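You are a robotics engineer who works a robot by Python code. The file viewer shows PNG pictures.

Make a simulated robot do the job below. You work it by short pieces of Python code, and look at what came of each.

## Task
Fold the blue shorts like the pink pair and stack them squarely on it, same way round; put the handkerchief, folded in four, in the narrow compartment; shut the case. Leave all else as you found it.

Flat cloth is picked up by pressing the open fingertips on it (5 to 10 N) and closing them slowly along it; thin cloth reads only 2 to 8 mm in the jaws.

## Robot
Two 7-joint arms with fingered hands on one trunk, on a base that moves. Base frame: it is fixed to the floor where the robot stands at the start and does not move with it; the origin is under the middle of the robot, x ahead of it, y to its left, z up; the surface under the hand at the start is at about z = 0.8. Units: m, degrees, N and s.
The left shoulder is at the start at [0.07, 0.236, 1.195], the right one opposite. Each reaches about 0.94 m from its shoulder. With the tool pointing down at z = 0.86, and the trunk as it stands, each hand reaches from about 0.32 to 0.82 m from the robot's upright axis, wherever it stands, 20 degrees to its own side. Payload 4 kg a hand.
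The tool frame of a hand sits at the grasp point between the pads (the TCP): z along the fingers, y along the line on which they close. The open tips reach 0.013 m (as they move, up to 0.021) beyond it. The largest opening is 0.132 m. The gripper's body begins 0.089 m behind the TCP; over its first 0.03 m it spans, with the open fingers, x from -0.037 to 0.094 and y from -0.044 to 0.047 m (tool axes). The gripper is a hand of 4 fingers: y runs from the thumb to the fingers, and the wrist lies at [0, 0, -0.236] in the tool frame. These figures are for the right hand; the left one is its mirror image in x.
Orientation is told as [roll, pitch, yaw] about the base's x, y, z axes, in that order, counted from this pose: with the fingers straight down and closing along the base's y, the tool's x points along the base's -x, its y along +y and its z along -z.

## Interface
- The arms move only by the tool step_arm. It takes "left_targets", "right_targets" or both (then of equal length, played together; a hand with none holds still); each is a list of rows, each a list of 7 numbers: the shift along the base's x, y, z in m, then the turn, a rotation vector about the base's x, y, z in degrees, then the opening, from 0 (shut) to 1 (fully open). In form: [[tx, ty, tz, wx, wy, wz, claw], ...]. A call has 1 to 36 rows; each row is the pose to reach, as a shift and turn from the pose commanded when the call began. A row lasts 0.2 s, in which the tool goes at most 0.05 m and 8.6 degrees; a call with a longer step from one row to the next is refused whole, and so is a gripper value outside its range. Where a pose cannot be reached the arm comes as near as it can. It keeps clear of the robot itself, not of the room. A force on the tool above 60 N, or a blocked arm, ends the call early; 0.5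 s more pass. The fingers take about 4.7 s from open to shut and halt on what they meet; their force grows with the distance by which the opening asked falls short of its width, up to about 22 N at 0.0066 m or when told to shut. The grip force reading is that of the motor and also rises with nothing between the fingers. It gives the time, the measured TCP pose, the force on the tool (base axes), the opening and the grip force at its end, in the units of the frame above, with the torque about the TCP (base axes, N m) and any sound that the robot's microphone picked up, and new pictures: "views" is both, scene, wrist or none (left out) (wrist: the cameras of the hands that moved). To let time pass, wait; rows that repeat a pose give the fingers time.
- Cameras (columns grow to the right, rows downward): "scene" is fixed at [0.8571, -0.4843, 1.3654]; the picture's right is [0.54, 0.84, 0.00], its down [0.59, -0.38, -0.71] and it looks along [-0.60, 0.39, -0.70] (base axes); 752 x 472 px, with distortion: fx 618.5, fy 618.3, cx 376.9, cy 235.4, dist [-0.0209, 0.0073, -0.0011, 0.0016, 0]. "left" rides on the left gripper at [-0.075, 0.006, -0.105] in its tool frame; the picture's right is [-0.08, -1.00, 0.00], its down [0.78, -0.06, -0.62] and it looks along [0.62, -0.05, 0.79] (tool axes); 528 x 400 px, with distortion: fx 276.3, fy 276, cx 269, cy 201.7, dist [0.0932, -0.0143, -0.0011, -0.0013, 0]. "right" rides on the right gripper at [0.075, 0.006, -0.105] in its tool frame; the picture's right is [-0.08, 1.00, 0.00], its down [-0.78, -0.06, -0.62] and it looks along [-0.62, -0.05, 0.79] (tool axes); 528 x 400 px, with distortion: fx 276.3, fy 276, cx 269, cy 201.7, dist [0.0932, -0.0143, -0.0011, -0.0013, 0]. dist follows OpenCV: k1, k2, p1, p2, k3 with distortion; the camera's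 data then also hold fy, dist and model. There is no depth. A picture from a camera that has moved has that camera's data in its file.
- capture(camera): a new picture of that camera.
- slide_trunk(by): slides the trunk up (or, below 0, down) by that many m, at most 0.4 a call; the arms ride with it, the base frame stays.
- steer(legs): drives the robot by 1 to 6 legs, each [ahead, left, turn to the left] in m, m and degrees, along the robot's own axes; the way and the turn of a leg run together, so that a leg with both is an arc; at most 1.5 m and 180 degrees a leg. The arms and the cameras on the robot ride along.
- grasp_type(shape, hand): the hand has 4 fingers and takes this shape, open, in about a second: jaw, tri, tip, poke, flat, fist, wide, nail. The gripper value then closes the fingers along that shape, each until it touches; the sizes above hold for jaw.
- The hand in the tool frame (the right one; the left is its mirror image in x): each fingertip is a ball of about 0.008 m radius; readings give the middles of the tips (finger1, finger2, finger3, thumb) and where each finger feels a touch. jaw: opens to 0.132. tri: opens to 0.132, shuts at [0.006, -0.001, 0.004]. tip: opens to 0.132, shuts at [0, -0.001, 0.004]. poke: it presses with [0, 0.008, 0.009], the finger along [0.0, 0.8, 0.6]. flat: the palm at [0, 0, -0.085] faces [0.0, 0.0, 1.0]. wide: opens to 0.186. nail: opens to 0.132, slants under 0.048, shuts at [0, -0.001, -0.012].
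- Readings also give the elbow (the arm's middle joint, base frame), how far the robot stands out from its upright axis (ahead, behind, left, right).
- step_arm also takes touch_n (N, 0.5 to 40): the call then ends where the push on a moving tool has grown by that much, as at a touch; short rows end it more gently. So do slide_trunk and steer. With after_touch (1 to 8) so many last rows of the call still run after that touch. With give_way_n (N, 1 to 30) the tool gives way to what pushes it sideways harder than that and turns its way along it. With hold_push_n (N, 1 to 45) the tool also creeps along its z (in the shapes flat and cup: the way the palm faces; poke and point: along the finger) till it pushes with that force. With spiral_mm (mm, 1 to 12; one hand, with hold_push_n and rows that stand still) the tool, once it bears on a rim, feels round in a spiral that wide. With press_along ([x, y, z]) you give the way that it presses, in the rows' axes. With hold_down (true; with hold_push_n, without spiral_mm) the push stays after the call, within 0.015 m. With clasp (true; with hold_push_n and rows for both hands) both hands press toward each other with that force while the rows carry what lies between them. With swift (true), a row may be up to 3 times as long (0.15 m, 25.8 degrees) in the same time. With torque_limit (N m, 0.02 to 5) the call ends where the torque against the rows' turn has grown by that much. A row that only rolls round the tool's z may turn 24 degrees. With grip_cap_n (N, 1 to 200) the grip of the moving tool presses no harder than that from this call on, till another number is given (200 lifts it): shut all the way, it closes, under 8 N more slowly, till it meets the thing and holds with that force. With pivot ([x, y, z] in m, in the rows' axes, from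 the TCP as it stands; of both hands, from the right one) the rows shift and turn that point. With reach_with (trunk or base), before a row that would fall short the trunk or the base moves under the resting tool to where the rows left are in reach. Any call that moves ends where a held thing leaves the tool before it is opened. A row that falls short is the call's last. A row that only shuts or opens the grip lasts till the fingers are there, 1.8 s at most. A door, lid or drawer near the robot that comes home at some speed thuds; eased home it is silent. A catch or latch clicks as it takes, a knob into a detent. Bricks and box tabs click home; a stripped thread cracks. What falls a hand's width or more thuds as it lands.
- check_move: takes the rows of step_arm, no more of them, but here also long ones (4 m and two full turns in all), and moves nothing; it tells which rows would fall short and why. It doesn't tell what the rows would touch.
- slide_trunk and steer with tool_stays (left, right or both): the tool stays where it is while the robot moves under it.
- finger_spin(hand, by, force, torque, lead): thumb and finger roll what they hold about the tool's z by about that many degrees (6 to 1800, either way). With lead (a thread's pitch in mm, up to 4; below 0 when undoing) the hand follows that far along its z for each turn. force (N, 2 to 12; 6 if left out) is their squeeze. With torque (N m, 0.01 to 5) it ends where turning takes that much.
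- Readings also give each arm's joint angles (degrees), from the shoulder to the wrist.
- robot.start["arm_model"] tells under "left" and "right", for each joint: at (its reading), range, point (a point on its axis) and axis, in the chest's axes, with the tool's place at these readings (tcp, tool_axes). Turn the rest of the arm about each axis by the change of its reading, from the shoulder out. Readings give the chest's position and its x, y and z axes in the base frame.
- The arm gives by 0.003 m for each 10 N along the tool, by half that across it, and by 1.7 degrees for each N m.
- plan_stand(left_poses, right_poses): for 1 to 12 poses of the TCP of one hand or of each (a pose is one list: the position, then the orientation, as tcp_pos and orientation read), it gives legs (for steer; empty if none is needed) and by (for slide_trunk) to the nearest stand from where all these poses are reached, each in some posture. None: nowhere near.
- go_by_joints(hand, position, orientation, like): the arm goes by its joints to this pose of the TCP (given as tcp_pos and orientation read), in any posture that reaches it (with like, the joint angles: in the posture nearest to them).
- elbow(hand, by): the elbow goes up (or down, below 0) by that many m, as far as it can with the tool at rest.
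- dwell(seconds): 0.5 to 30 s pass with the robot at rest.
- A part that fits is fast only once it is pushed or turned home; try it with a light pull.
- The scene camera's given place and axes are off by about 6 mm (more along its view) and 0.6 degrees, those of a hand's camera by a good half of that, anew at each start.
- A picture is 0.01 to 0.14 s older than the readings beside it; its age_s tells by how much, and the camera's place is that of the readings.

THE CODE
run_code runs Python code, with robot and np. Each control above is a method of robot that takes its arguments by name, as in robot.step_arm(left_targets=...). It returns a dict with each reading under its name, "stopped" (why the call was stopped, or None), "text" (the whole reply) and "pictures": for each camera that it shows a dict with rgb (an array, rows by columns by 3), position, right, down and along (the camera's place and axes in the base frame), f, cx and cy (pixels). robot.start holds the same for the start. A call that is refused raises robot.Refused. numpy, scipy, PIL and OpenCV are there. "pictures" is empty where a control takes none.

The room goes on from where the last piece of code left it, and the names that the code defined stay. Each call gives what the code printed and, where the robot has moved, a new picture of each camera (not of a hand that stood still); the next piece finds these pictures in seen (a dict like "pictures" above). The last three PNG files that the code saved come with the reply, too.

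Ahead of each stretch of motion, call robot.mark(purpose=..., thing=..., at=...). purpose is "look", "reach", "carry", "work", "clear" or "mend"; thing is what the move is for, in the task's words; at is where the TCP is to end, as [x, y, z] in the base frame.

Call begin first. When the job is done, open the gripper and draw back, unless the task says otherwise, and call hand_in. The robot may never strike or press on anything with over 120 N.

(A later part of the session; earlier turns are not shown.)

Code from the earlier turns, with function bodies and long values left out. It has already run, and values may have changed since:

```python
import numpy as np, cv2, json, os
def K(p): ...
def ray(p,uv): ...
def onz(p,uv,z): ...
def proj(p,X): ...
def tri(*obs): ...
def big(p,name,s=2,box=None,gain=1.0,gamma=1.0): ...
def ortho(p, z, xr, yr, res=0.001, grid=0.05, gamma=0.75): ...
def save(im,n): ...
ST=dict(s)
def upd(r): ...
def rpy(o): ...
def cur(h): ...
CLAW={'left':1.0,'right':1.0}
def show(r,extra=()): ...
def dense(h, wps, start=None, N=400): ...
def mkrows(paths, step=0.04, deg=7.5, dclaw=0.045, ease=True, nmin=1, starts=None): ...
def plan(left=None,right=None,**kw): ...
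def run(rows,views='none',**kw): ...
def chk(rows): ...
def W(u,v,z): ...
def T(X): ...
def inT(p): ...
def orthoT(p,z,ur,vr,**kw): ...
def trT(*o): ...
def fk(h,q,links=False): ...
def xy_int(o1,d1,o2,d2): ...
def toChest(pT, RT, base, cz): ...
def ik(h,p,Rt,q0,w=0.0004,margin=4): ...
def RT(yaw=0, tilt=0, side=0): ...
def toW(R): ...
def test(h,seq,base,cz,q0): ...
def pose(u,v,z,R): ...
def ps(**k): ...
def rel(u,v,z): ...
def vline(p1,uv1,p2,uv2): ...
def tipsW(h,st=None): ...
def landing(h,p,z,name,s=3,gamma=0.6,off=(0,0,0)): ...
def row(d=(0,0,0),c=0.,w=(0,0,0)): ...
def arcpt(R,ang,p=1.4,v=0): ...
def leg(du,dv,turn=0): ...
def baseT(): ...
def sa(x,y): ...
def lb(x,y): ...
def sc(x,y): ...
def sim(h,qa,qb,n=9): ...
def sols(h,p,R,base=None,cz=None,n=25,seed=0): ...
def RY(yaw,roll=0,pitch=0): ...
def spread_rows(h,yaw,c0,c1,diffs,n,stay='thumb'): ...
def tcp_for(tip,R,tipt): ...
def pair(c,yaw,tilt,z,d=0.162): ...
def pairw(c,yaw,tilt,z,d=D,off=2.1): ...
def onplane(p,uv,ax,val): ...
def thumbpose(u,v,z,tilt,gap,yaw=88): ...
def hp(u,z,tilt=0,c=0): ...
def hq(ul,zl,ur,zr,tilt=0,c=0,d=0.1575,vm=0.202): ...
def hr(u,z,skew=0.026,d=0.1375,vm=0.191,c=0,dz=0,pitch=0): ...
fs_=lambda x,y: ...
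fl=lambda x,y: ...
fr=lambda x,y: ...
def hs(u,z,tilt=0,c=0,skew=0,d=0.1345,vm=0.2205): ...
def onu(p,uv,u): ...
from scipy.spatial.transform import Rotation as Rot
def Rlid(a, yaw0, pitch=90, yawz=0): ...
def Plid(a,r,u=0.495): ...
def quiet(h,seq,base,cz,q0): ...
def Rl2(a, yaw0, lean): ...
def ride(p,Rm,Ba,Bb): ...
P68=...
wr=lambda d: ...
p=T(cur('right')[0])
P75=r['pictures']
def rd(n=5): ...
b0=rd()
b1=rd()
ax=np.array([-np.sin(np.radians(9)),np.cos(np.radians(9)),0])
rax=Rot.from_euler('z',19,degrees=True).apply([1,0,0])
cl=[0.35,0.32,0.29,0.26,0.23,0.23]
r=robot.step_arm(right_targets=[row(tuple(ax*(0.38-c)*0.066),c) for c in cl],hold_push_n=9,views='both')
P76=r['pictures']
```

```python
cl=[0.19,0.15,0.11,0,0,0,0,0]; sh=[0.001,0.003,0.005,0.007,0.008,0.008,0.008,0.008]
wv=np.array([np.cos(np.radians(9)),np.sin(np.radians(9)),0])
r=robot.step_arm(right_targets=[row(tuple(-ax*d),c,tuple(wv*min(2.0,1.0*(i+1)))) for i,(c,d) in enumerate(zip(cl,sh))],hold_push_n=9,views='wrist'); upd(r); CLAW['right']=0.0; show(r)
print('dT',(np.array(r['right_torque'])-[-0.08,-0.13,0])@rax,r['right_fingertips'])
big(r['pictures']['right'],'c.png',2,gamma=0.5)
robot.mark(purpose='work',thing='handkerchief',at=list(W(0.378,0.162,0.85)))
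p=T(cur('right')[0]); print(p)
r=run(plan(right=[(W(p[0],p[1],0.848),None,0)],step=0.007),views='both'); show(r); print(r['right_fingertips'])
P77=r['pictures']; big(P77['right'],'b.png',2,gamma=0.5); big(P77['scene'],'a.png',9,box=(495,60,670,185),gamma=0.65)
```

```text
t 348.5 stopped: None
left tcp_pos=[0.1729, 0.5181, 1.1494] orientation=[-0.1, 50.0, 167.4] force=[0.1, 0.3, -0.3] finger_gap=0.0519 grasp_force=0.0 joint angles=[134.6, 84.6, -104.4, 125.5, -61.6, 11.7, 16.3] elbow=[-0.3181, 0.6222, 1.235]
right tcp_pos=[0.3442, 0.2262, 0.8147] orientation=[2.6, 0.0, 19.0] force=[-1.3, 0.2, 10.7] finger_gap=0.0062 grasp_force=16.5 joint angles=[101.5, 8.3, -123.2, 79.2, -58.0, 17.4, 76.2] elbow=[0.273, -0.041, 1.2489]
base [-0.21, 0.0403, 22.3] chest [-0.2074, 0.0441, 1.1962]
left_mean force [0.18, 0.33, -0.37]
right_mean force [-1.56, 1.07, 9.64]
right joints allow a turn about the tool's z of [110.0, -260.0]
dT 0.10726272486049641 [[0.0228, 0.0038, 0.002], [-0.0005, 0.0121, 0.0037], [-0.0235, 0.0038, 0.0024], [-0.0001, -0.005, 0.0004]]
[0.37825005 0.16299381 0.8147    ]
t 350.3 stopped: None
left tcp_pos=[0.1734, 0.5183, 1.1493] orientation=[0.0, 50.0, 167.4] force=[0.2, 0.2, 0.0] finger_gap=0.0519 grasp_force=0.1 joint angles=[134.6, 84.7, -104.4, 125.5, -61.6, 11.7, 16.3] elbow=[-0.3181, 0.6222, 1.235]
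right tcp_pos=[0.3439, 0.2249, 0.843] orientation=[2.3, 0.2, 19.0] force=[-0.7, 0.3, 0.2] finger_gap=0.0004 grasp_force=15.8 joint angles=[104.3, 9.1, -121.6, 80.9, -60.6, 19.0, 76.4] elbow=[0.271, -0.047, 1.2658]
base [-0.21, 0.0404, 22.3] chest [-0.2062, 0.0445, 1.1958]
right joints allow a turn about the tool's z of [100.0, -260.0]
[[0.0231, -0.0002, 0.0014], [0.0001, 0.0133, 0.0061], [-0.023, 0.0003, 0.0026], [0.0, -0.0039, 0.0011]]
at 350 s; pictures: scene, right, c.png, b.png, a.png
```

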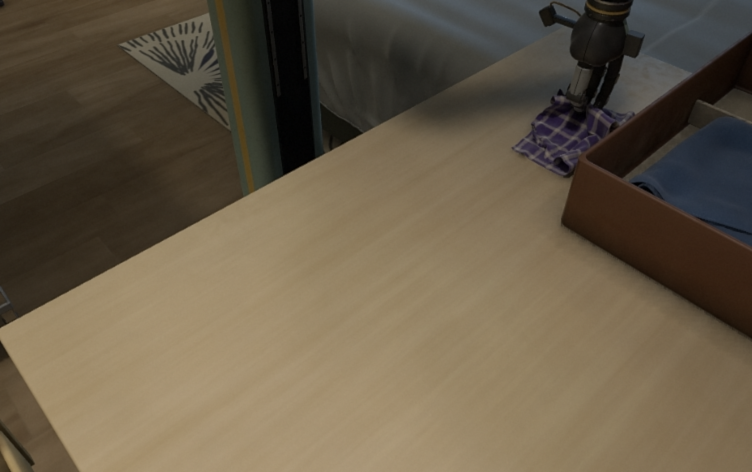

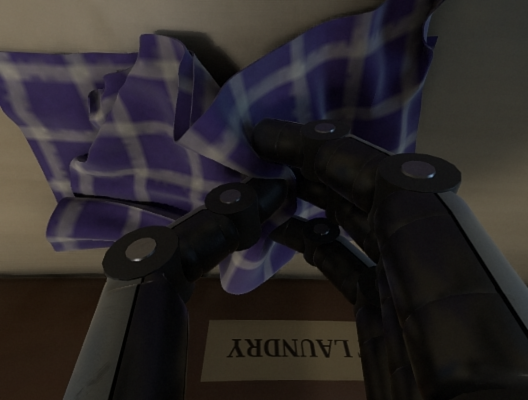

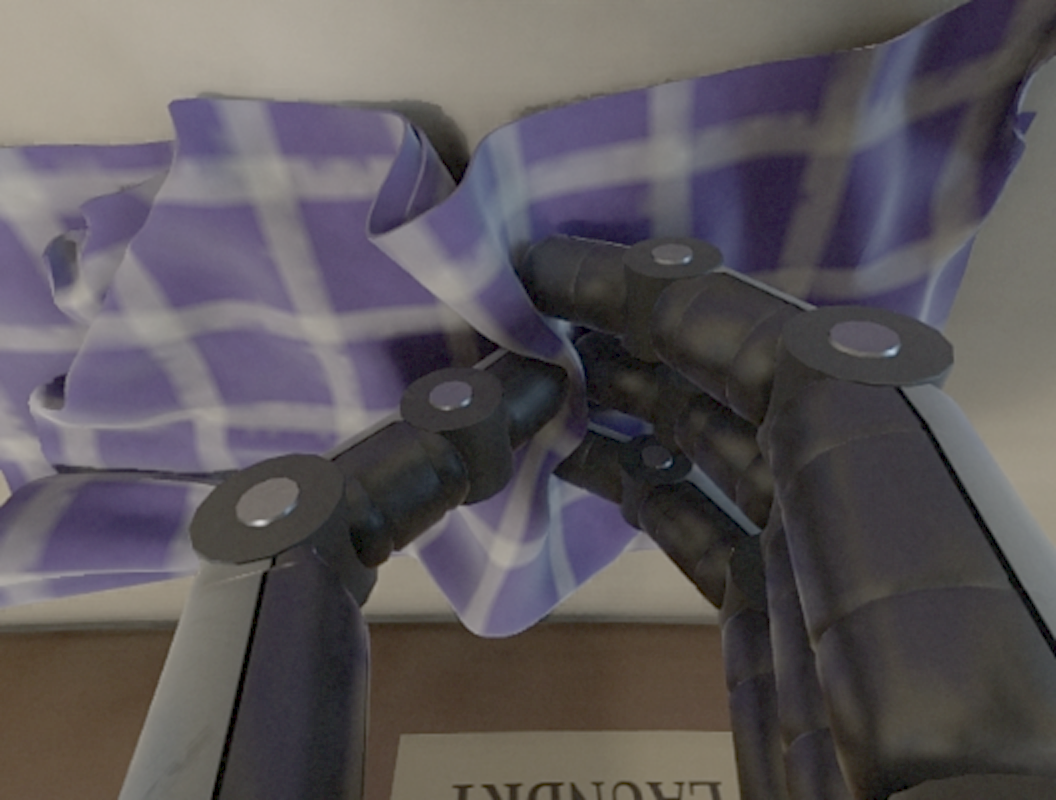

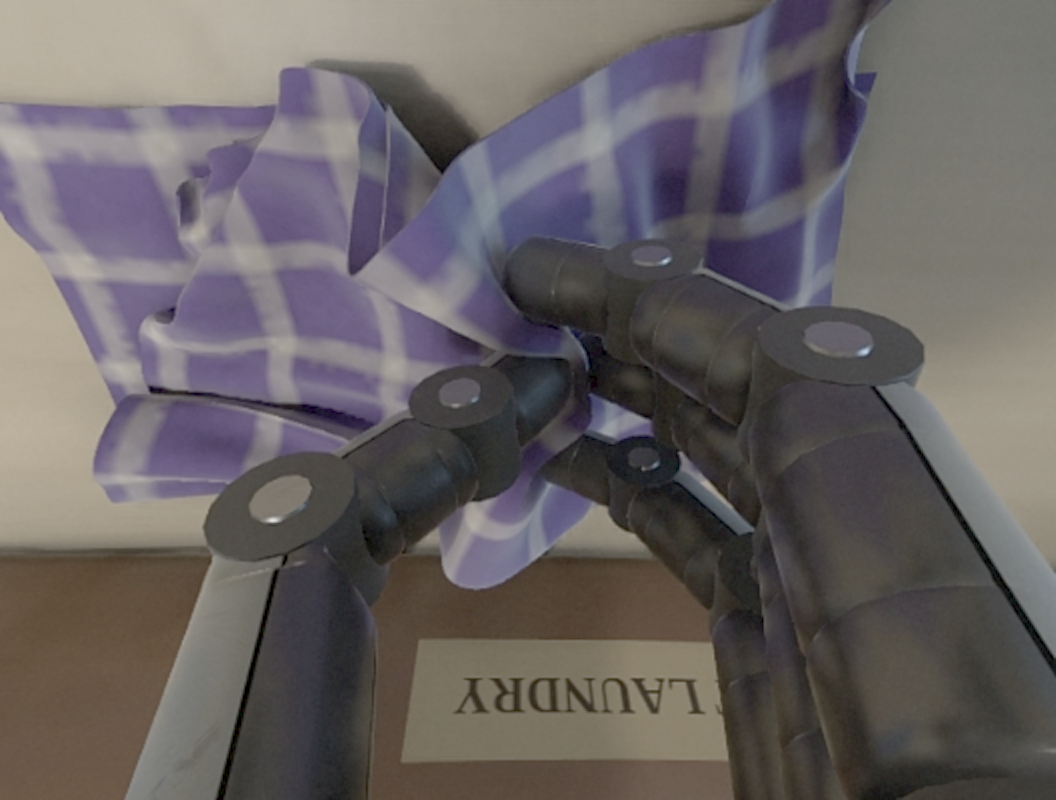

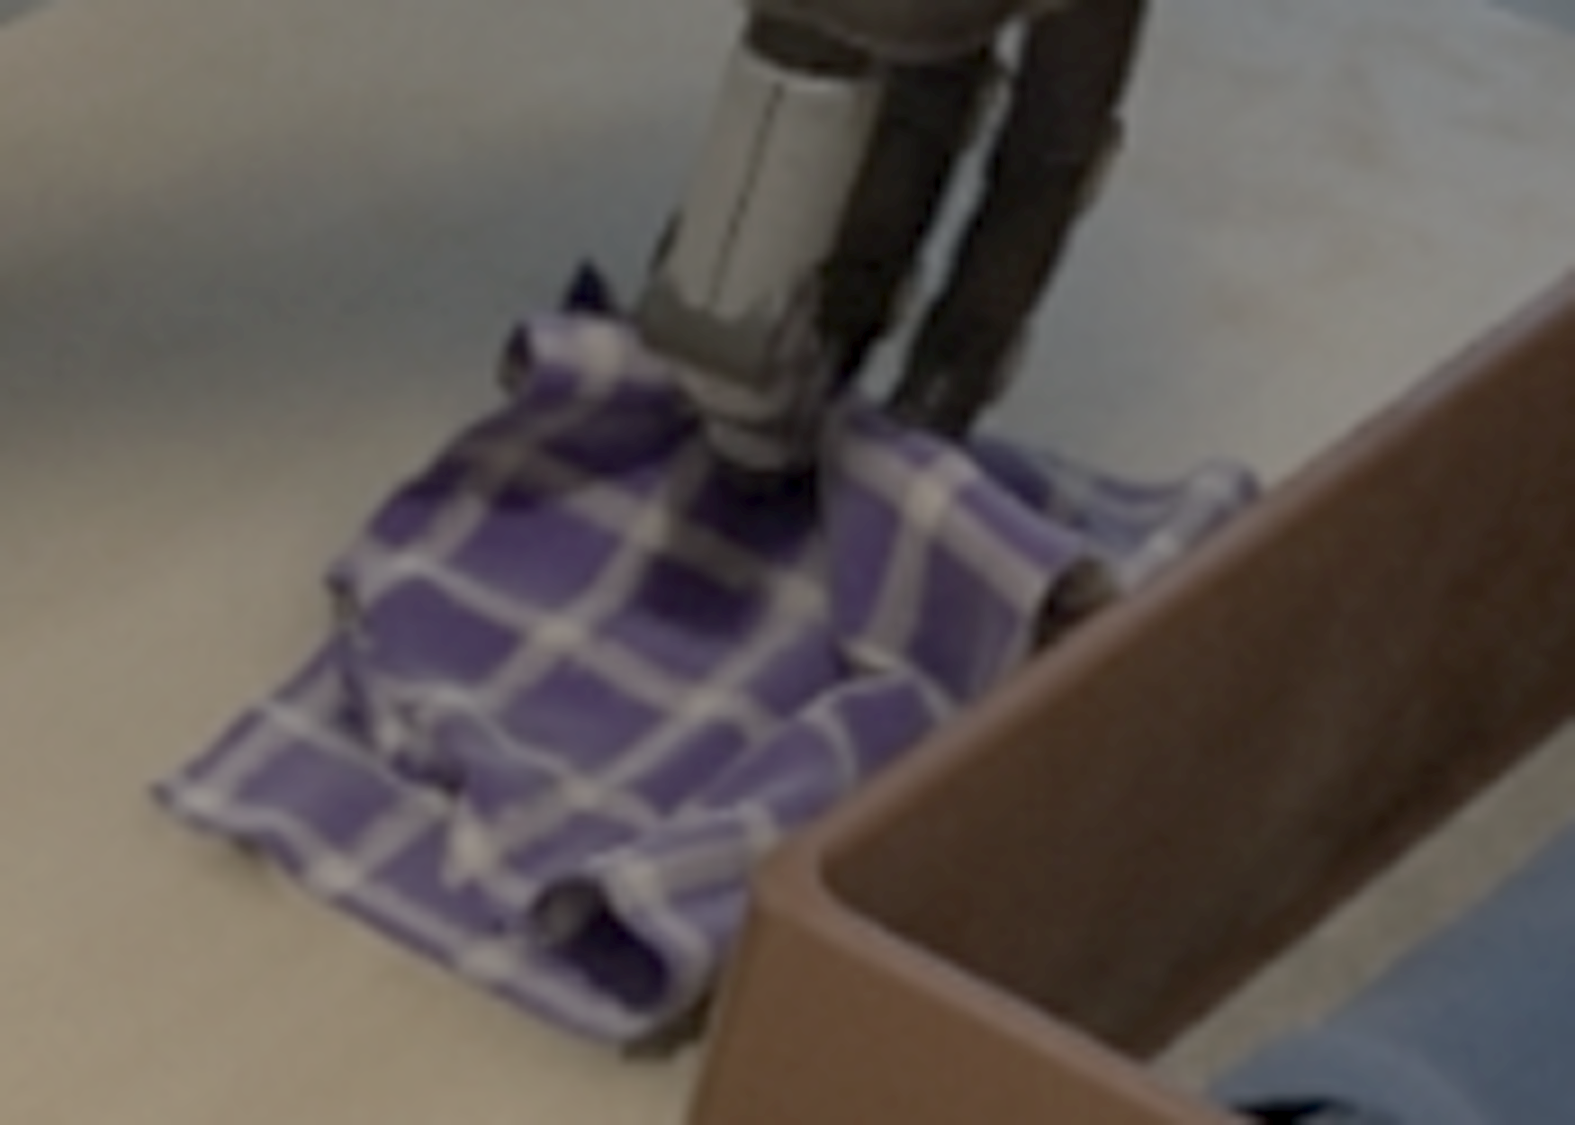

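```python
robot.mark(purpose='work',thing='handkerchief',at=list(W(0.378,0.16,0.99)))
r=run(plan(right=[(W(0.378,0.161,0.90),None,0),(W(0.378,0.16,0.99),toW(RY(12,0)),0)],step=0.015),views='both'); show(r); print(r['right_fingertips'])
P78=r['pictures']; P78.update(robot.capture(camera='left')['pictures'])
big(P78['right'],'b.png',2,gamma=0.5); big(P78['scene'],'a.png',7,box=(510,0,690,160),gamma=0.65); big(P78['left'],'c.png',4,box=(0,0,220,160),gamma=0.6)
```

```text
t 353.2 stopped: None
left tcp_pos=[0.1736, 0.5181, 1.1491] orientation=[0.0, 50.0, 167.4] force=[0.3, 0.2, -0.4] finger_gap=0.0519 grasp_force=0.0 joint angles=[134.6, 84.7, -104.4, 125.5, -61.6, 11.7, 16.3] elbow=[-0.3181, 0.6222, 1.235]
right tcp_pos=[0.3451, 0.2232, 0.9903] orientation=[-0.1, 0.0, 21.7] force=[-0.9, 0.1, 0.0] finger_gap=0.0 grasp_force=16.2 joint angles=[119.0, 8.2, -117.7, 80.7, -71.8, 31.7, 71.3] elbow=[0.2411, -0.0519, 1.3521]
base [-0.21, 0.0403, 22.3] chest [-0.2062, 0.0444, 1.1961]
right joints allow a turn about the tool's z of [100.0, -260.0]
[[0.023, -0.0022, 0.0016], [0.0003, 0.0128, 0.0071], [-0.0232, -0.0021, 0.001], [0.0, -0.0027, 0.0011]]
at 353 s; pictures: scene, right, b.png, a.png, c.png
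```

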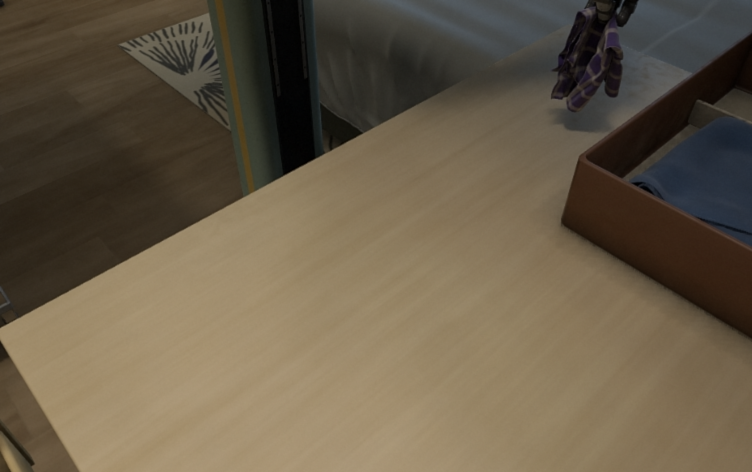

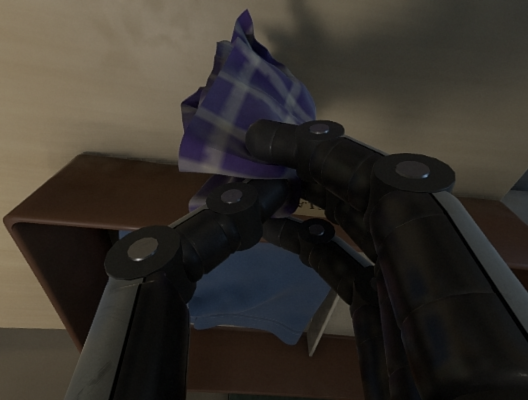

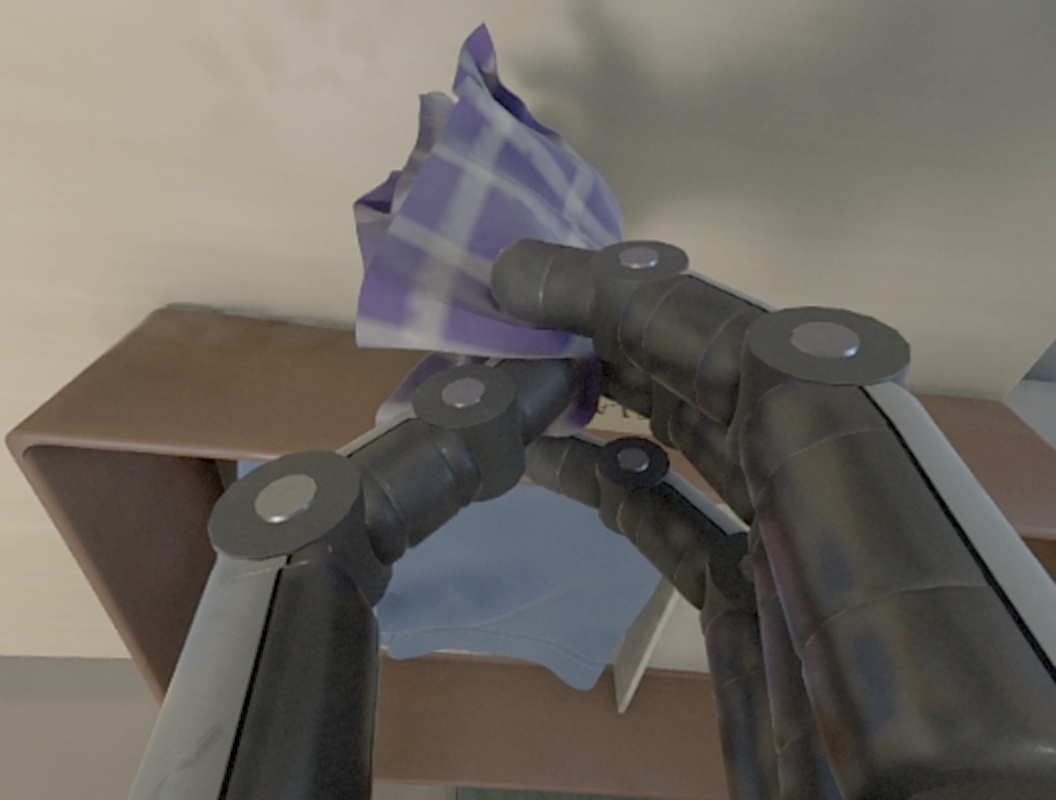

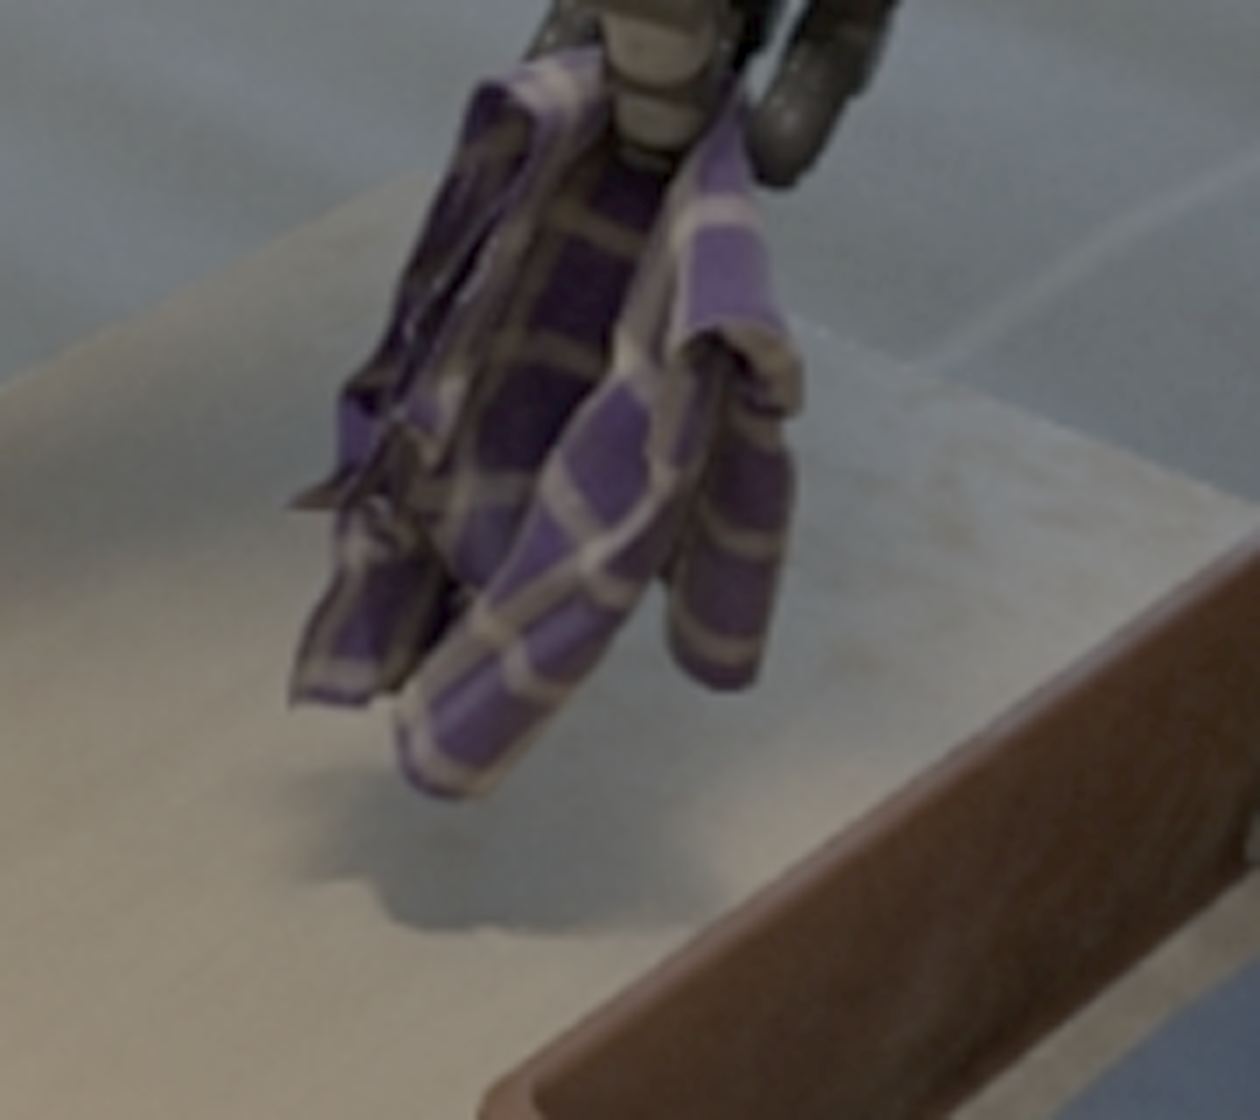

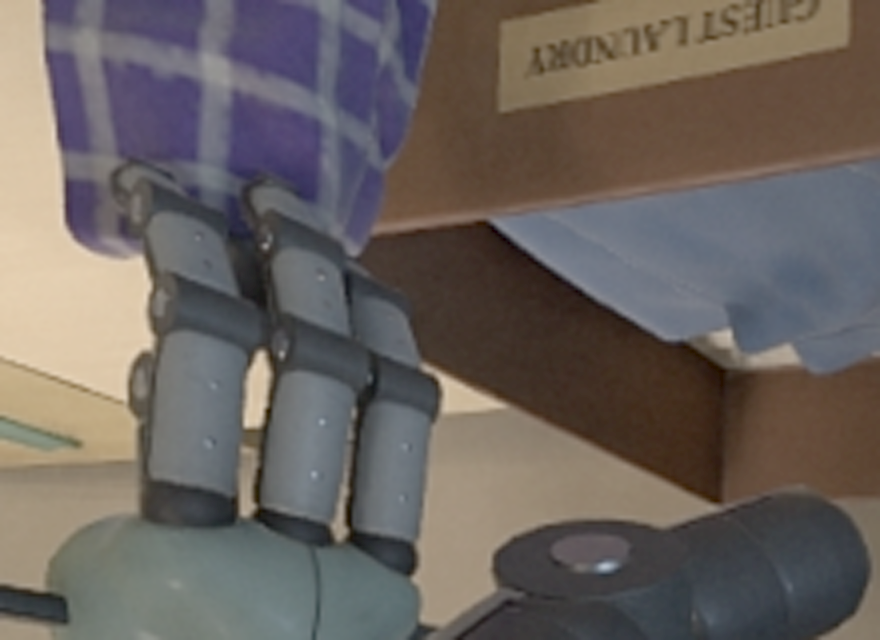

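```python
print(leg(0.2,0,0),leg(0.2,0,20))
qR=np.array(ST['right_joint angles']); qL=np.array(ST['left_joint angles'])
place=[((0.60,0.33,1.08),RY(55,-10)),((0.67,0.37,1.04),RY(80,-32)),((0.73,0.37,0.98),RY(90,-42)),((0.73,0.37,0.93),RY(90,-42)),((0.69,0.37,0.88),RY(90,-42)),((0.65,0.37,0.835),RY(90,-38)),((0.64,0.37,0.825),RY(90,-15)),((0.62,0.37,0.95),RY(90,-15))]
for base in [(0.01,0.05,35),(0.0,0.07,30),(0.0,0.10,25),(-0.04,0.10,30),(-0.04,0.12,25),(-0.04,0.08,35),(0.0,0.08,40)]:
    a=quiet('right',place,base,1.195,qR); print(base,a[:2]); 
    for i in (2,5,6): print('    ',a[2][i])
```

```text
[0.1954091148870527, -0.04260607725499531, 0.0] [0.18598474310803714, -0.07627790213217117, 20.0]
(0.01, 0.05, 35) (0.0, 0.0)
     right [0.73 0.37 0.98] err 0.000 0.0 [ 116.   -5. -143.   64.  -60.    5.   14.] elbow [ 0.39 -0.18  1.32]
     right [0.65 0.37 0.84] err 0.000 0.0 [ 103.   -8. -141.   70.  -60.   -5.   25.] elbow [ 0.4  -0.17  1.25]
     right [0.64 0.37 0.82] err 0.000 0.0 [ 102.   -2. -138.   58.  -55.   19.   11.] elbow [ 0.41 -0.2   1.24]
(0.0, 0.07, 30) (0.0, 0.0)
     right [0.73 0.37 0.98] err 0.000 0.0 [ 114.   -9. -143.   60.  -58.    7.   11.] elbow [ 0.39 -0.16  1.31]
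     right [0.65 0.37 0.84] err 0.000 0.0 [ 103.  -11. -141.   67.  -58.   -4.   22.] elbow [ 0.4  -0.15  1.25]
     right [0.64 0.37 0.82] err 0.000 0.0 [ 101.   -8. -139.   53.  -54.   22.    8.] elbow [ 0.41 -0.17  1.24]
(0.0, 0.1, 25) (0.0, 0.0)
     right [0.73 0.37 0.98] err 0.000 0.0 [ 116.  -12. -143.   62.  -56.    7.   11.] elbow [ 0.38 -0.14  1.32]
     right [0.65 0.37 0.84] err 0.000 0.0 [ 104.  -14. -141.   68.  -56.   -4.   21.] elbow [ 0.39 -0.13  1.25]
     right [0.64 0.37 0.82] err 0.000 0.0 [ 101.  -10. -140.   55.  -52.   23.    8.] elbow [ 0.4  -0.15  1.24]
(-0.04, 0.1, 30) (0.0, 0.0)
     right [0.73 0.37 0.98] err 0.000 0.0 [ 113.   -4. -143.   59.  -56.    5.    6.] elbow [ 0.39 -0.19  1.31]
     right [0.65 0.37 0.84] err 0.000 0.0 [ 102.   -5. -141.   67.  -56.   -6.   17.] elbow [ 0.41 -0.18  1.25]
     right [0.64 0.37 0.82] err 0.000 0.0 [ 100.   -4. -140.   51.  -53.   23.    3.] elbow [ 0.41 -0.19  1.23]
(-0.04, 0.12, 25) (0.0, 0.0)
     right [0.73 0.37 0.98] err 0.000 0.0 [ 113.   -9. -143.   57.  -55.    6.    5.] elbow [ 0.39 -0.16  1.31]
     right [0.65 0.37 0.84] err 0.000 0.0 [ 102.   -9. -141.   66.  -54.   -5.   15.] elbow [ 0.4  -0.16  1.25]
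     right [0.64 0.37 0.82] err 0.000 0.0 [  99.   -8. -139.   47.  -54.   24.   -0.] elbow [ 0.41 -0.16  1.22]
(-0.04, 0.08, 35) (0.0, 0.0)
     right [0.73 0.37 0.98] err 0.000 0.0 [ 114.    1. -143.   61.  -58.    3.    7.] elbow [ 0.39 -0.22  1.31]
     right [0.65 0.37 0.84] err 0.000 0.0 [ 103.   -1. -141.   69.  -57.   -7.   18.] elbow [ 0.41 -0.21  1.25]
     right [0.64 0.37 0.82] err 0.000 0.0 [ 100.    2. -137.   54.  -55.   20.    3.] elbow [ 0.41 -0.22  1.23]
(0.0, 0.08, 40) (0.0, 0.0)
     right [0.73 0.37 0.98] err 0.000 0.0 [ 119.    7. -143.   77.  -61.   -1.   16.] elbow [ 0.38 -0.26  1.35]
     right [0.65 0.37 0.84] err 0.000 0.0 [ 106.    4. -141.   82.  -60.  -11.   28.] elbow [ 0.41 -0.24  1.27]
     right [0.64 0.37 0.82] err 0.000 0.0 [ 105.   11. -136.   72.  -56.   12.   12.] elbow [ 0.41 -0.28  1.26]
at 353 s; pictures: none, as the robot has not moved
```

```python
B0=baseT(); B1=(-0.05,0.085,34)
a=quiet('right',place,B1,1.195,qR); print(a[:2])
lift=ride((0.56,0.345,1.085),RY(58,-10),B1,B0); print(lift[0])
robot.mark(purpose='carry',thing='handkerchief',at=list(W(0.56,0.345,1.085)))
rows=plan(right=[(W(0.395,0.14,1.05),toW(RY(24,-4)),0),(W(*lift[0]),toW(lift[1]),0)],step=0.025,deg=6)
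t=robot.check_move(**rows)['text']; print(len(rows['right_targets']),t[:100])
if t.startswith('every') and a[0]<0.002:
    r=run(rows)
    r=robot.steer(legs=[leg(B1[0]-B0[0],B1[1]-B0[1],B1[2]-B0[2])]); upd(r); show(r); print(baseT(),T(cur('right')[0]),T(cur('left')[0]))
    P79=dict(r['pictures'])
    for c in ('left','right'): P79.update(robot.capture(camera=c)['pictures'])
    big(P79['right'],'b.png',2,gamma=0.55); big(P79['left'],'c.png',2,gamma=0.6)
```

```text
(0.0, 0.0)
[0.46290503 0.09202895 1.085     ]
8 every row is in reach
right fingertips at the last pose, as now bent (base frame): [[0.425, 0.153, 1
t 357.8 stopped: None
left tcp_pos=[0.1156, 0.6575, 1.152] orientation=[-0.3, 50.0, -171.0] force=[0.3, 0.3, -0.1] finger_gap=0.0519 grasp_force=0.2 joint angles=[133.8, 84.8, -105.1, 124.0, -60.8, 11.9, 14.7] elbow=[-0.38, 0.5751, 1.234]
right tcp_pos=[0.4908, 0.4331, 1.0864] orientation=[-9.9, -0.3, 68.2] force=[-1.0, -0.2, 0.4] finger_gap=0.0 grasp_force=15.8 joint angles=[130.2, -3.1, -141.4, 62.9, -70.2, 50.5, 30.7] elbow=[0.325, 0.178, 1.402]
base [-0.0608, 0.0731, 44.0] chest [-0.0616, 0.0677, 1.1984]
[-0.047  0.083 34.   ] [0.55855067 0.34129371 1.0864    ] [0.22801745 0.62743737 1.152     ]
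at 358 s; pictures: scene, right, left, b.png, c.png
```

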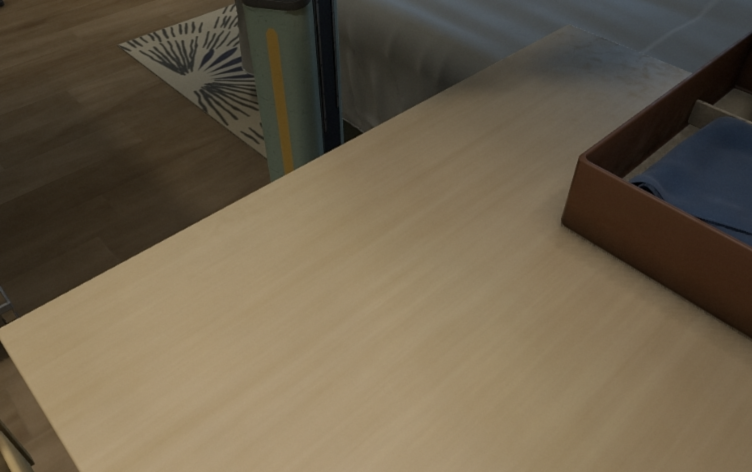

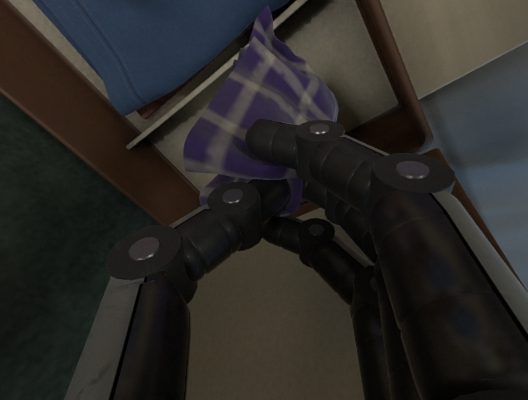

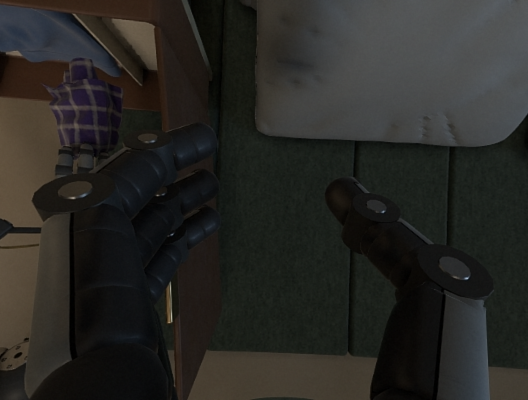

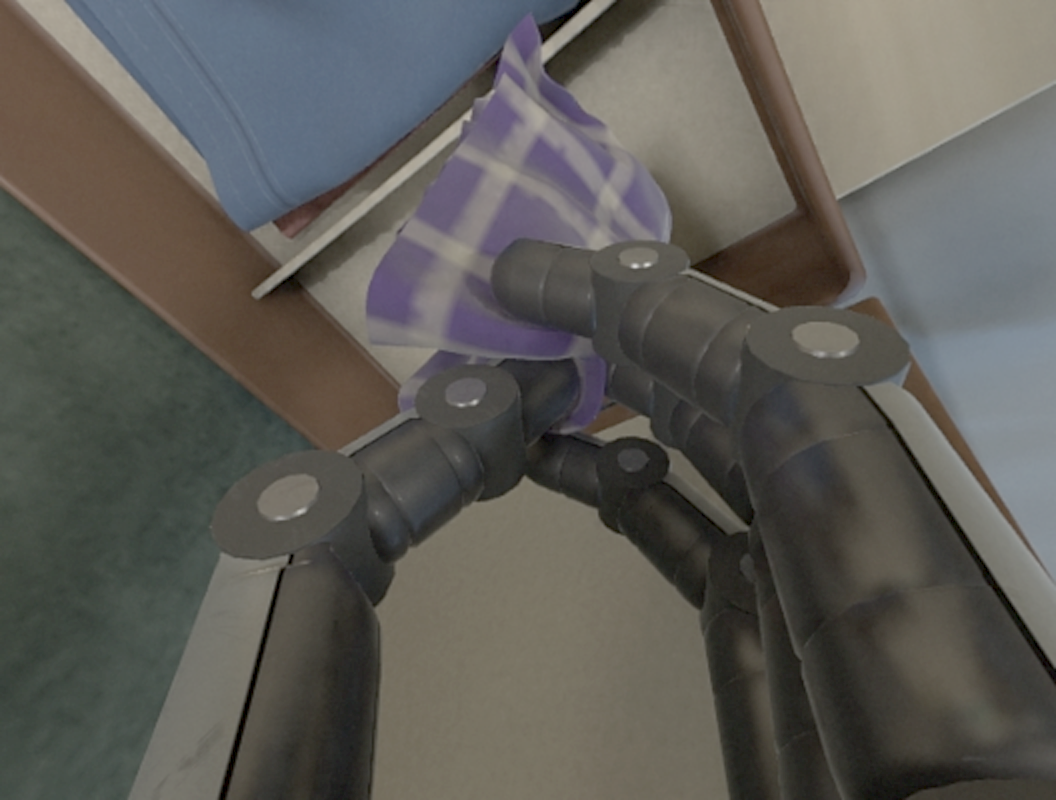

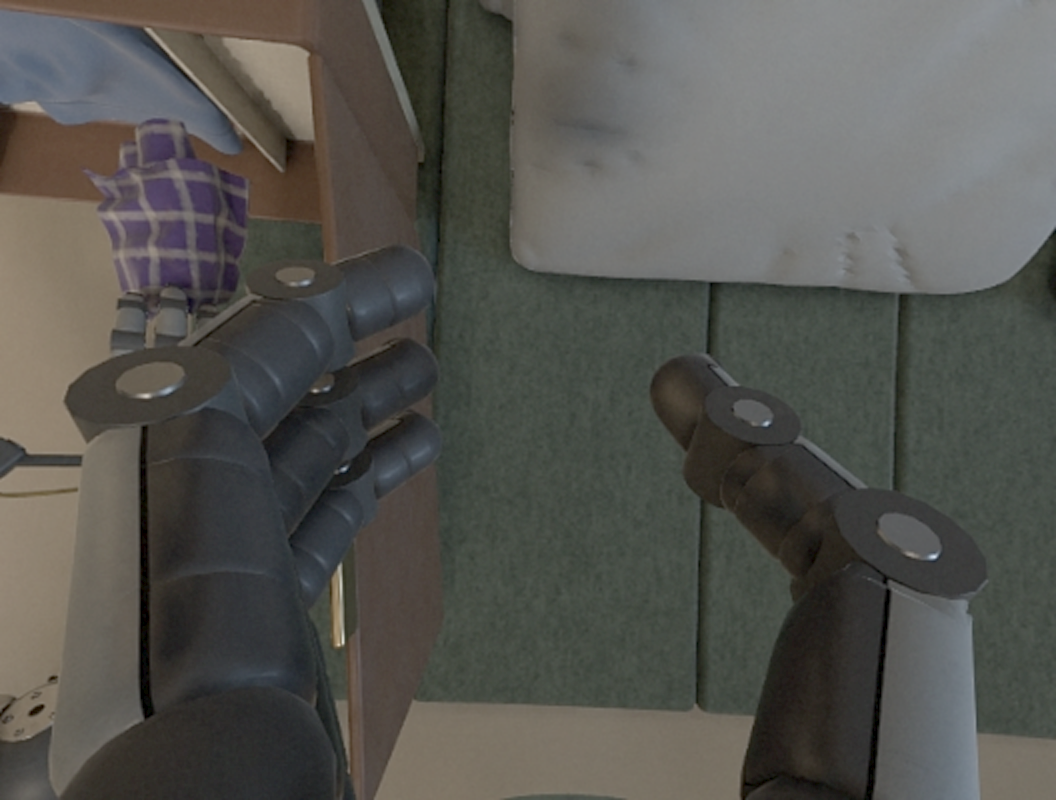

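```python
p=P79['right']
for nm,uv,z in (('div far',(258,294),0.853),('div mid',(440,142),0.853),('div near',(603,2),0.853),('floor near-left',(802,210),0.808),('floor back',(695,268),0.808),('floor far',(297,280),0.808),('floor far2',(398,388),0.808),('rim outer corner',(862,285),0.91),('rim inner corner',(840,285),0.91)):
    print(nm,T(onz(p,(uv[0]/2,uv[1]/2),z)).round(3))
# handle end, two left views
print('tab top',trT((P68['left'],(724/2,713/2)),(P79['left'],(338/2,646/2))))
# lowest point of cloth
print('cloth tips',[T(onz(P79['left'],(x/2,y/2),z)).round(3) for x,y,z in ((160,120,0.95),(85,170,0.975),(247,180,0.96))])
```

```text
div far [0.835 0.294 0.853]
div mid [0.645 0.294 0.853]
div near [0.535 0.295 0.853]
floor near-left [0.494 0.459 0.808]
floor back [0.566 0.459 0.808]
floor far [0.839 0.304 0.808]
floor far2 [0.845 0.426 0.808]
rim outer corner [0.486 0.465 0.91 ]
rim inner corner [0.494 0.46  0.91 ]
tab top (array([0.4571, 0.5203, 1.3043]), [np.float64(1.4), np.float64(1.2)])
cloth tips [array([0.541, 0.341, 0.95 ]), array([0.589, 0.256, 0.975]), array([0.613, 0.369, 0.96 ])]
at 358 s; pictures: none, as the robot has not moved
```

```python
robot.mark(purpose='carry',thing='handkerchief',at=list(W(0.715,0.373,0.975)))
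rows=plan(right=[(W(0.62,0.365,1.07),toW(RY(78,-25)),0),(W(0.69,0.373,1.02),toW(RY(90,-40)),0),(W(0.715,0.373,0.975),toW(RY(90,-44)),0)],step=0.025,deg=6)
t=robot.check_move(**rows)['text']; print(len(rows['right_targets']),t[:300])
if t.startswith('every'):
    r=run(rows,views='both'); show(r); P80=r['pictures']; P80.update(robot.capture(camera='left')['pictures'])
    big(P80['right'],'b.png',2,gamma=0.55); big(P80['left'],'c.png',5,box=(0,0,200,160),gamma=0.6)
```

```text
11 every row is in reach
right fingertips at the last pose, as now bent (base frame): [[0.646, 0.473, 0.974], [0.635, 0.494, 0.959], [0.638, 0.518, 0.974], [0.642, 0.496, 0.975]]
t 361.6 stopped: None
left tcp_pos=[0.116, 0.6577, 1.1521] orientation=[-0.3, 50.0, -171.0] force=[0.0, 0.4, -0.2] finger_gap=0.0519 grasp_force=0.0 joint angles=[133.9, 84.9, -105.0, 124.1, -60.9, 11.9, 14.7] elbow=[-0.3789, 0.575, 1.2339]
right tcp_pos=[0.6403, 0.4951, 0.9729] orientation=[-44.0, -0.3, 100.0] force=[-0.5, -0.3, 0.2] finger_gap=0.0 grasp_force=15.9 joint angles=[107.4, 2.1, -130.0, 57.0, -65.6, -8.6, 0.5] elbow=[0.387, 0.1991, 1.2831]
base [-0.0603, 0.0735, 44.0] chest [-0.0607, 0.0683, 1.1984]
right joints allow a turn about the tool's z of [360.0, -180.0]
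at 362 s; pictures: scene, right, b.png, c.png
```

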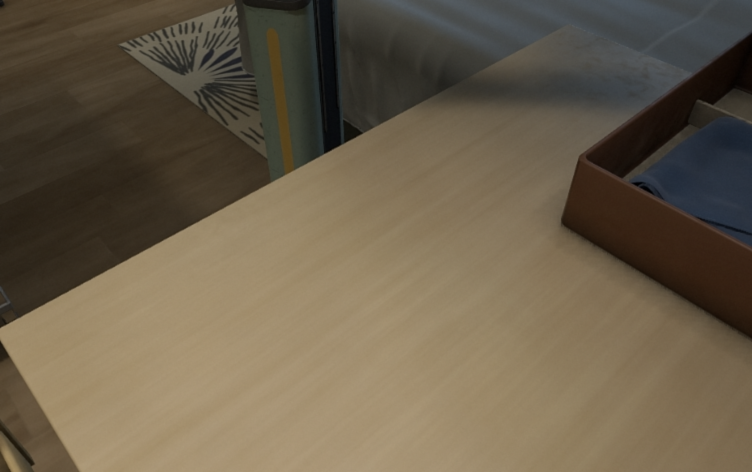

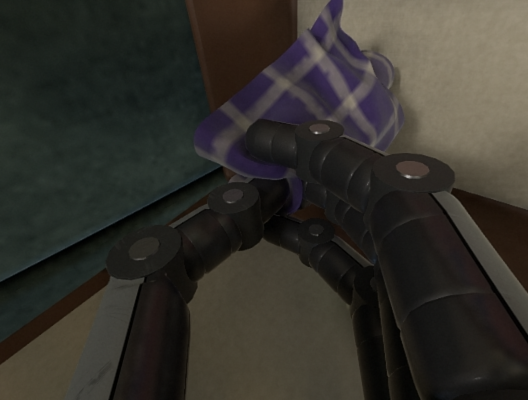

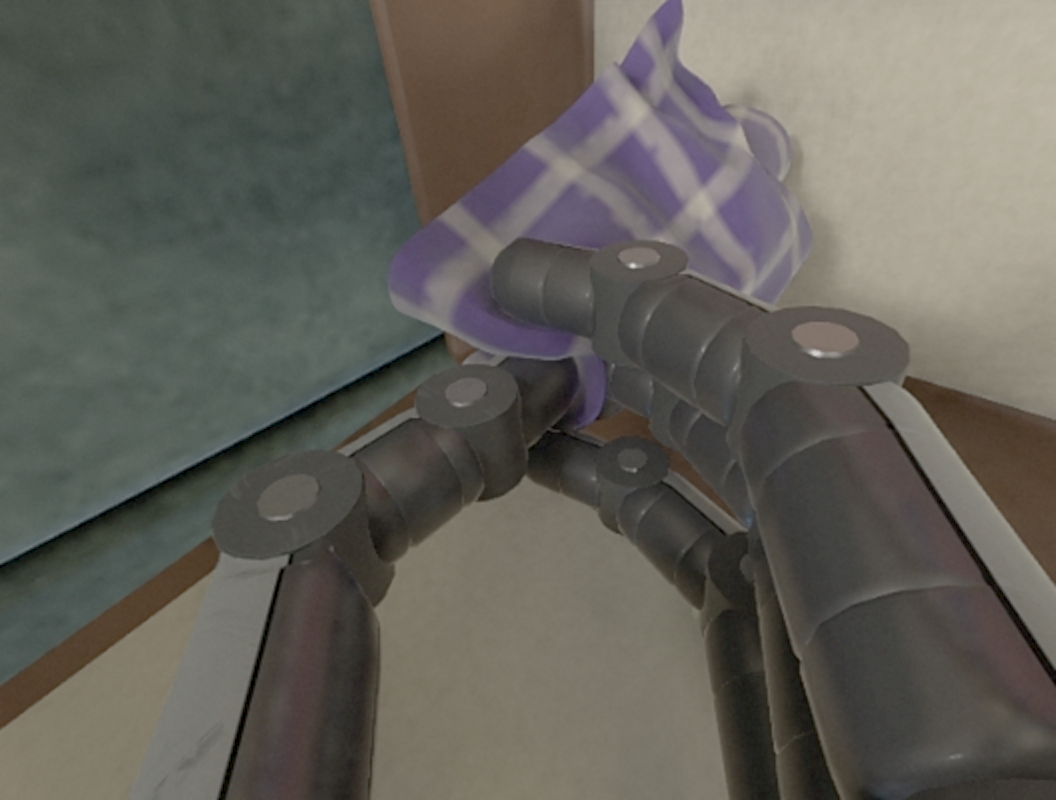

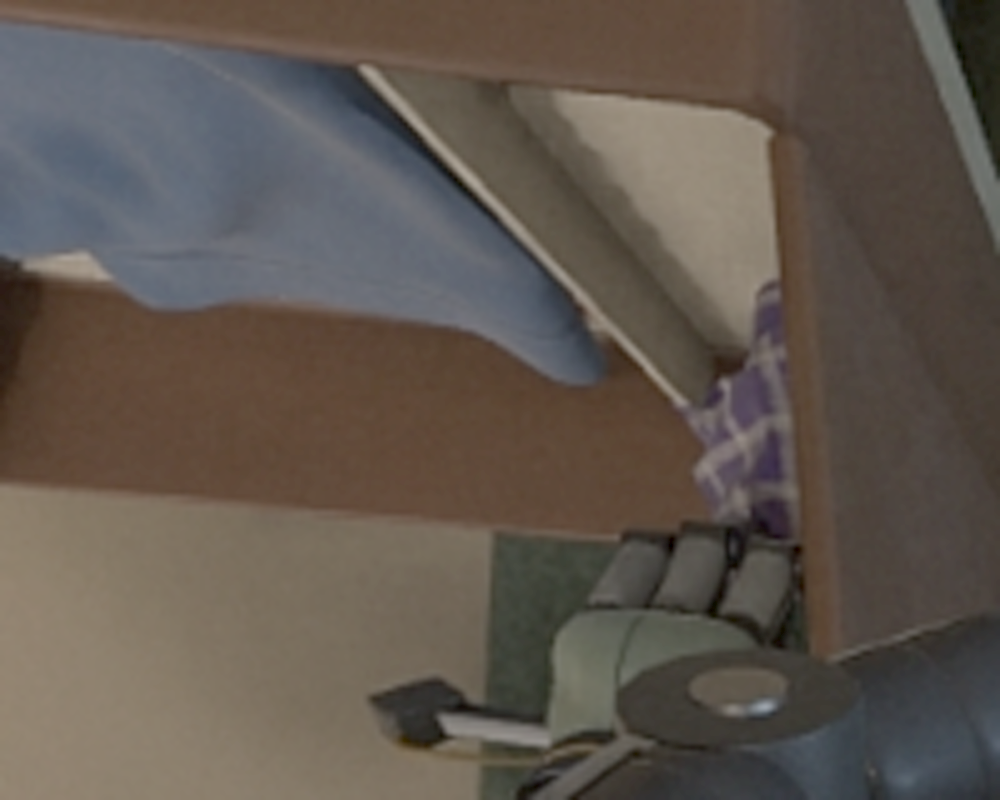

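```python
print('low tip',trT((P80['right'],(775/2,130/2)),(P80['left'],(768/5,288/5))))
print('corner',trT((P80['right'],(675/2,2/2)),(P80['left'],(685/5,405/5))))
print('edge s7',trT((P80['right'],(612/2,70/2)),(P80['left'],(697/5,470/5))))
for v in (0.37,0.40,0.42): print('bulge',v,onplane(P80['right'],(812/2,240/2),1,v))
```

```text
low tip (array([0.7383, 0.363 , 0.8299]), [np.float64(9.3), np.float64(3.1)])
corner (array([0.7527, 0.322 , 0.8784]), [np.float64(14.5), np.float64(3.6)])
edge s7 (array([0.7502, 0.3313, 0.9086]), [np.float64(10.7), np.float64(2.7)])
bulge 0.37 [0.694 0.37  0.886]
bulge 0.4 [0.718 0.4   0.816]
bulge 0.42 [0.734 0.42  0.769]
at 362 s; pictures: none, as the robot has not moved
```

```python
robot.mark(purpose='carry',thing='handkerchief',at=list(W(0.652,0.374,0.862)))
pts=[(0.755,0.968,44),(0.762,0.950,44),(0.735,0.936,44),(0.708,0.921,44),(0.675,0.894,43),(0.652,0.862,41)]
rows=plan(right=[(W(u,0.375,z),toW(RY(90,-a)),0) for u,z,a in pts],step=0.014,deg=6)
t=robot.check_move(**rows)['text']; print(len(rows['right_targets']),t[:300])
if t.startswith('every'):
    r=run(rows,views='both'); show(r); P81=r['pictures']; P81.update(robot.capture(camera='left')['pictures'])
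    big(P81['right'],'b.png',2,gamma=0.55); big(P81['left'],'c.png',5,box=(0,0,200,160),gamma=0.6)
```

```text
16 every row is in reach
right fingertips at the last pose, as now bent (base frame): [[0.582, 0.46, 0.863], [0.571, 0.482, 0.848], [0.574, 0.506, 0.863], [0.579, 0.483, 0.863]]
t 365.6 stopped: None
left tcp_pos=[0.116, 0.6574, 1.1523] orientation=[-0.3, 50.0, -171.1] force=[0.3, 0.4, -0.3] finger_gap=0.0519 grasp_force=0.0 joint angles=[133.9, 84.8, -105.0, 124.1, -61.0, 12.0, 14.8] elbow=[-0.3789, 0.5761, 1.234]
right tcp_pos=[0.5769, 0.4826, 0.8625] orientation=[-41.3, 0.3, 100.0] force=[-0.7, -0.3, 0.4] finger_gap=0.0 grasp_force=16.4 joint angles=[94.7, 4.6, -118.6, 62.6, -70.3, -24.3, 4.3] elbow=[0.402, 0.1979, 1.2101]
base [-0.0603, 0.0735, 44.0] chest [-0.0607, 0.068, 1.1975]
right joints allow a turn about the tool's z of [360.0, -190.0]
at 366 s; pictures: scene, right, b.png, c.png
```

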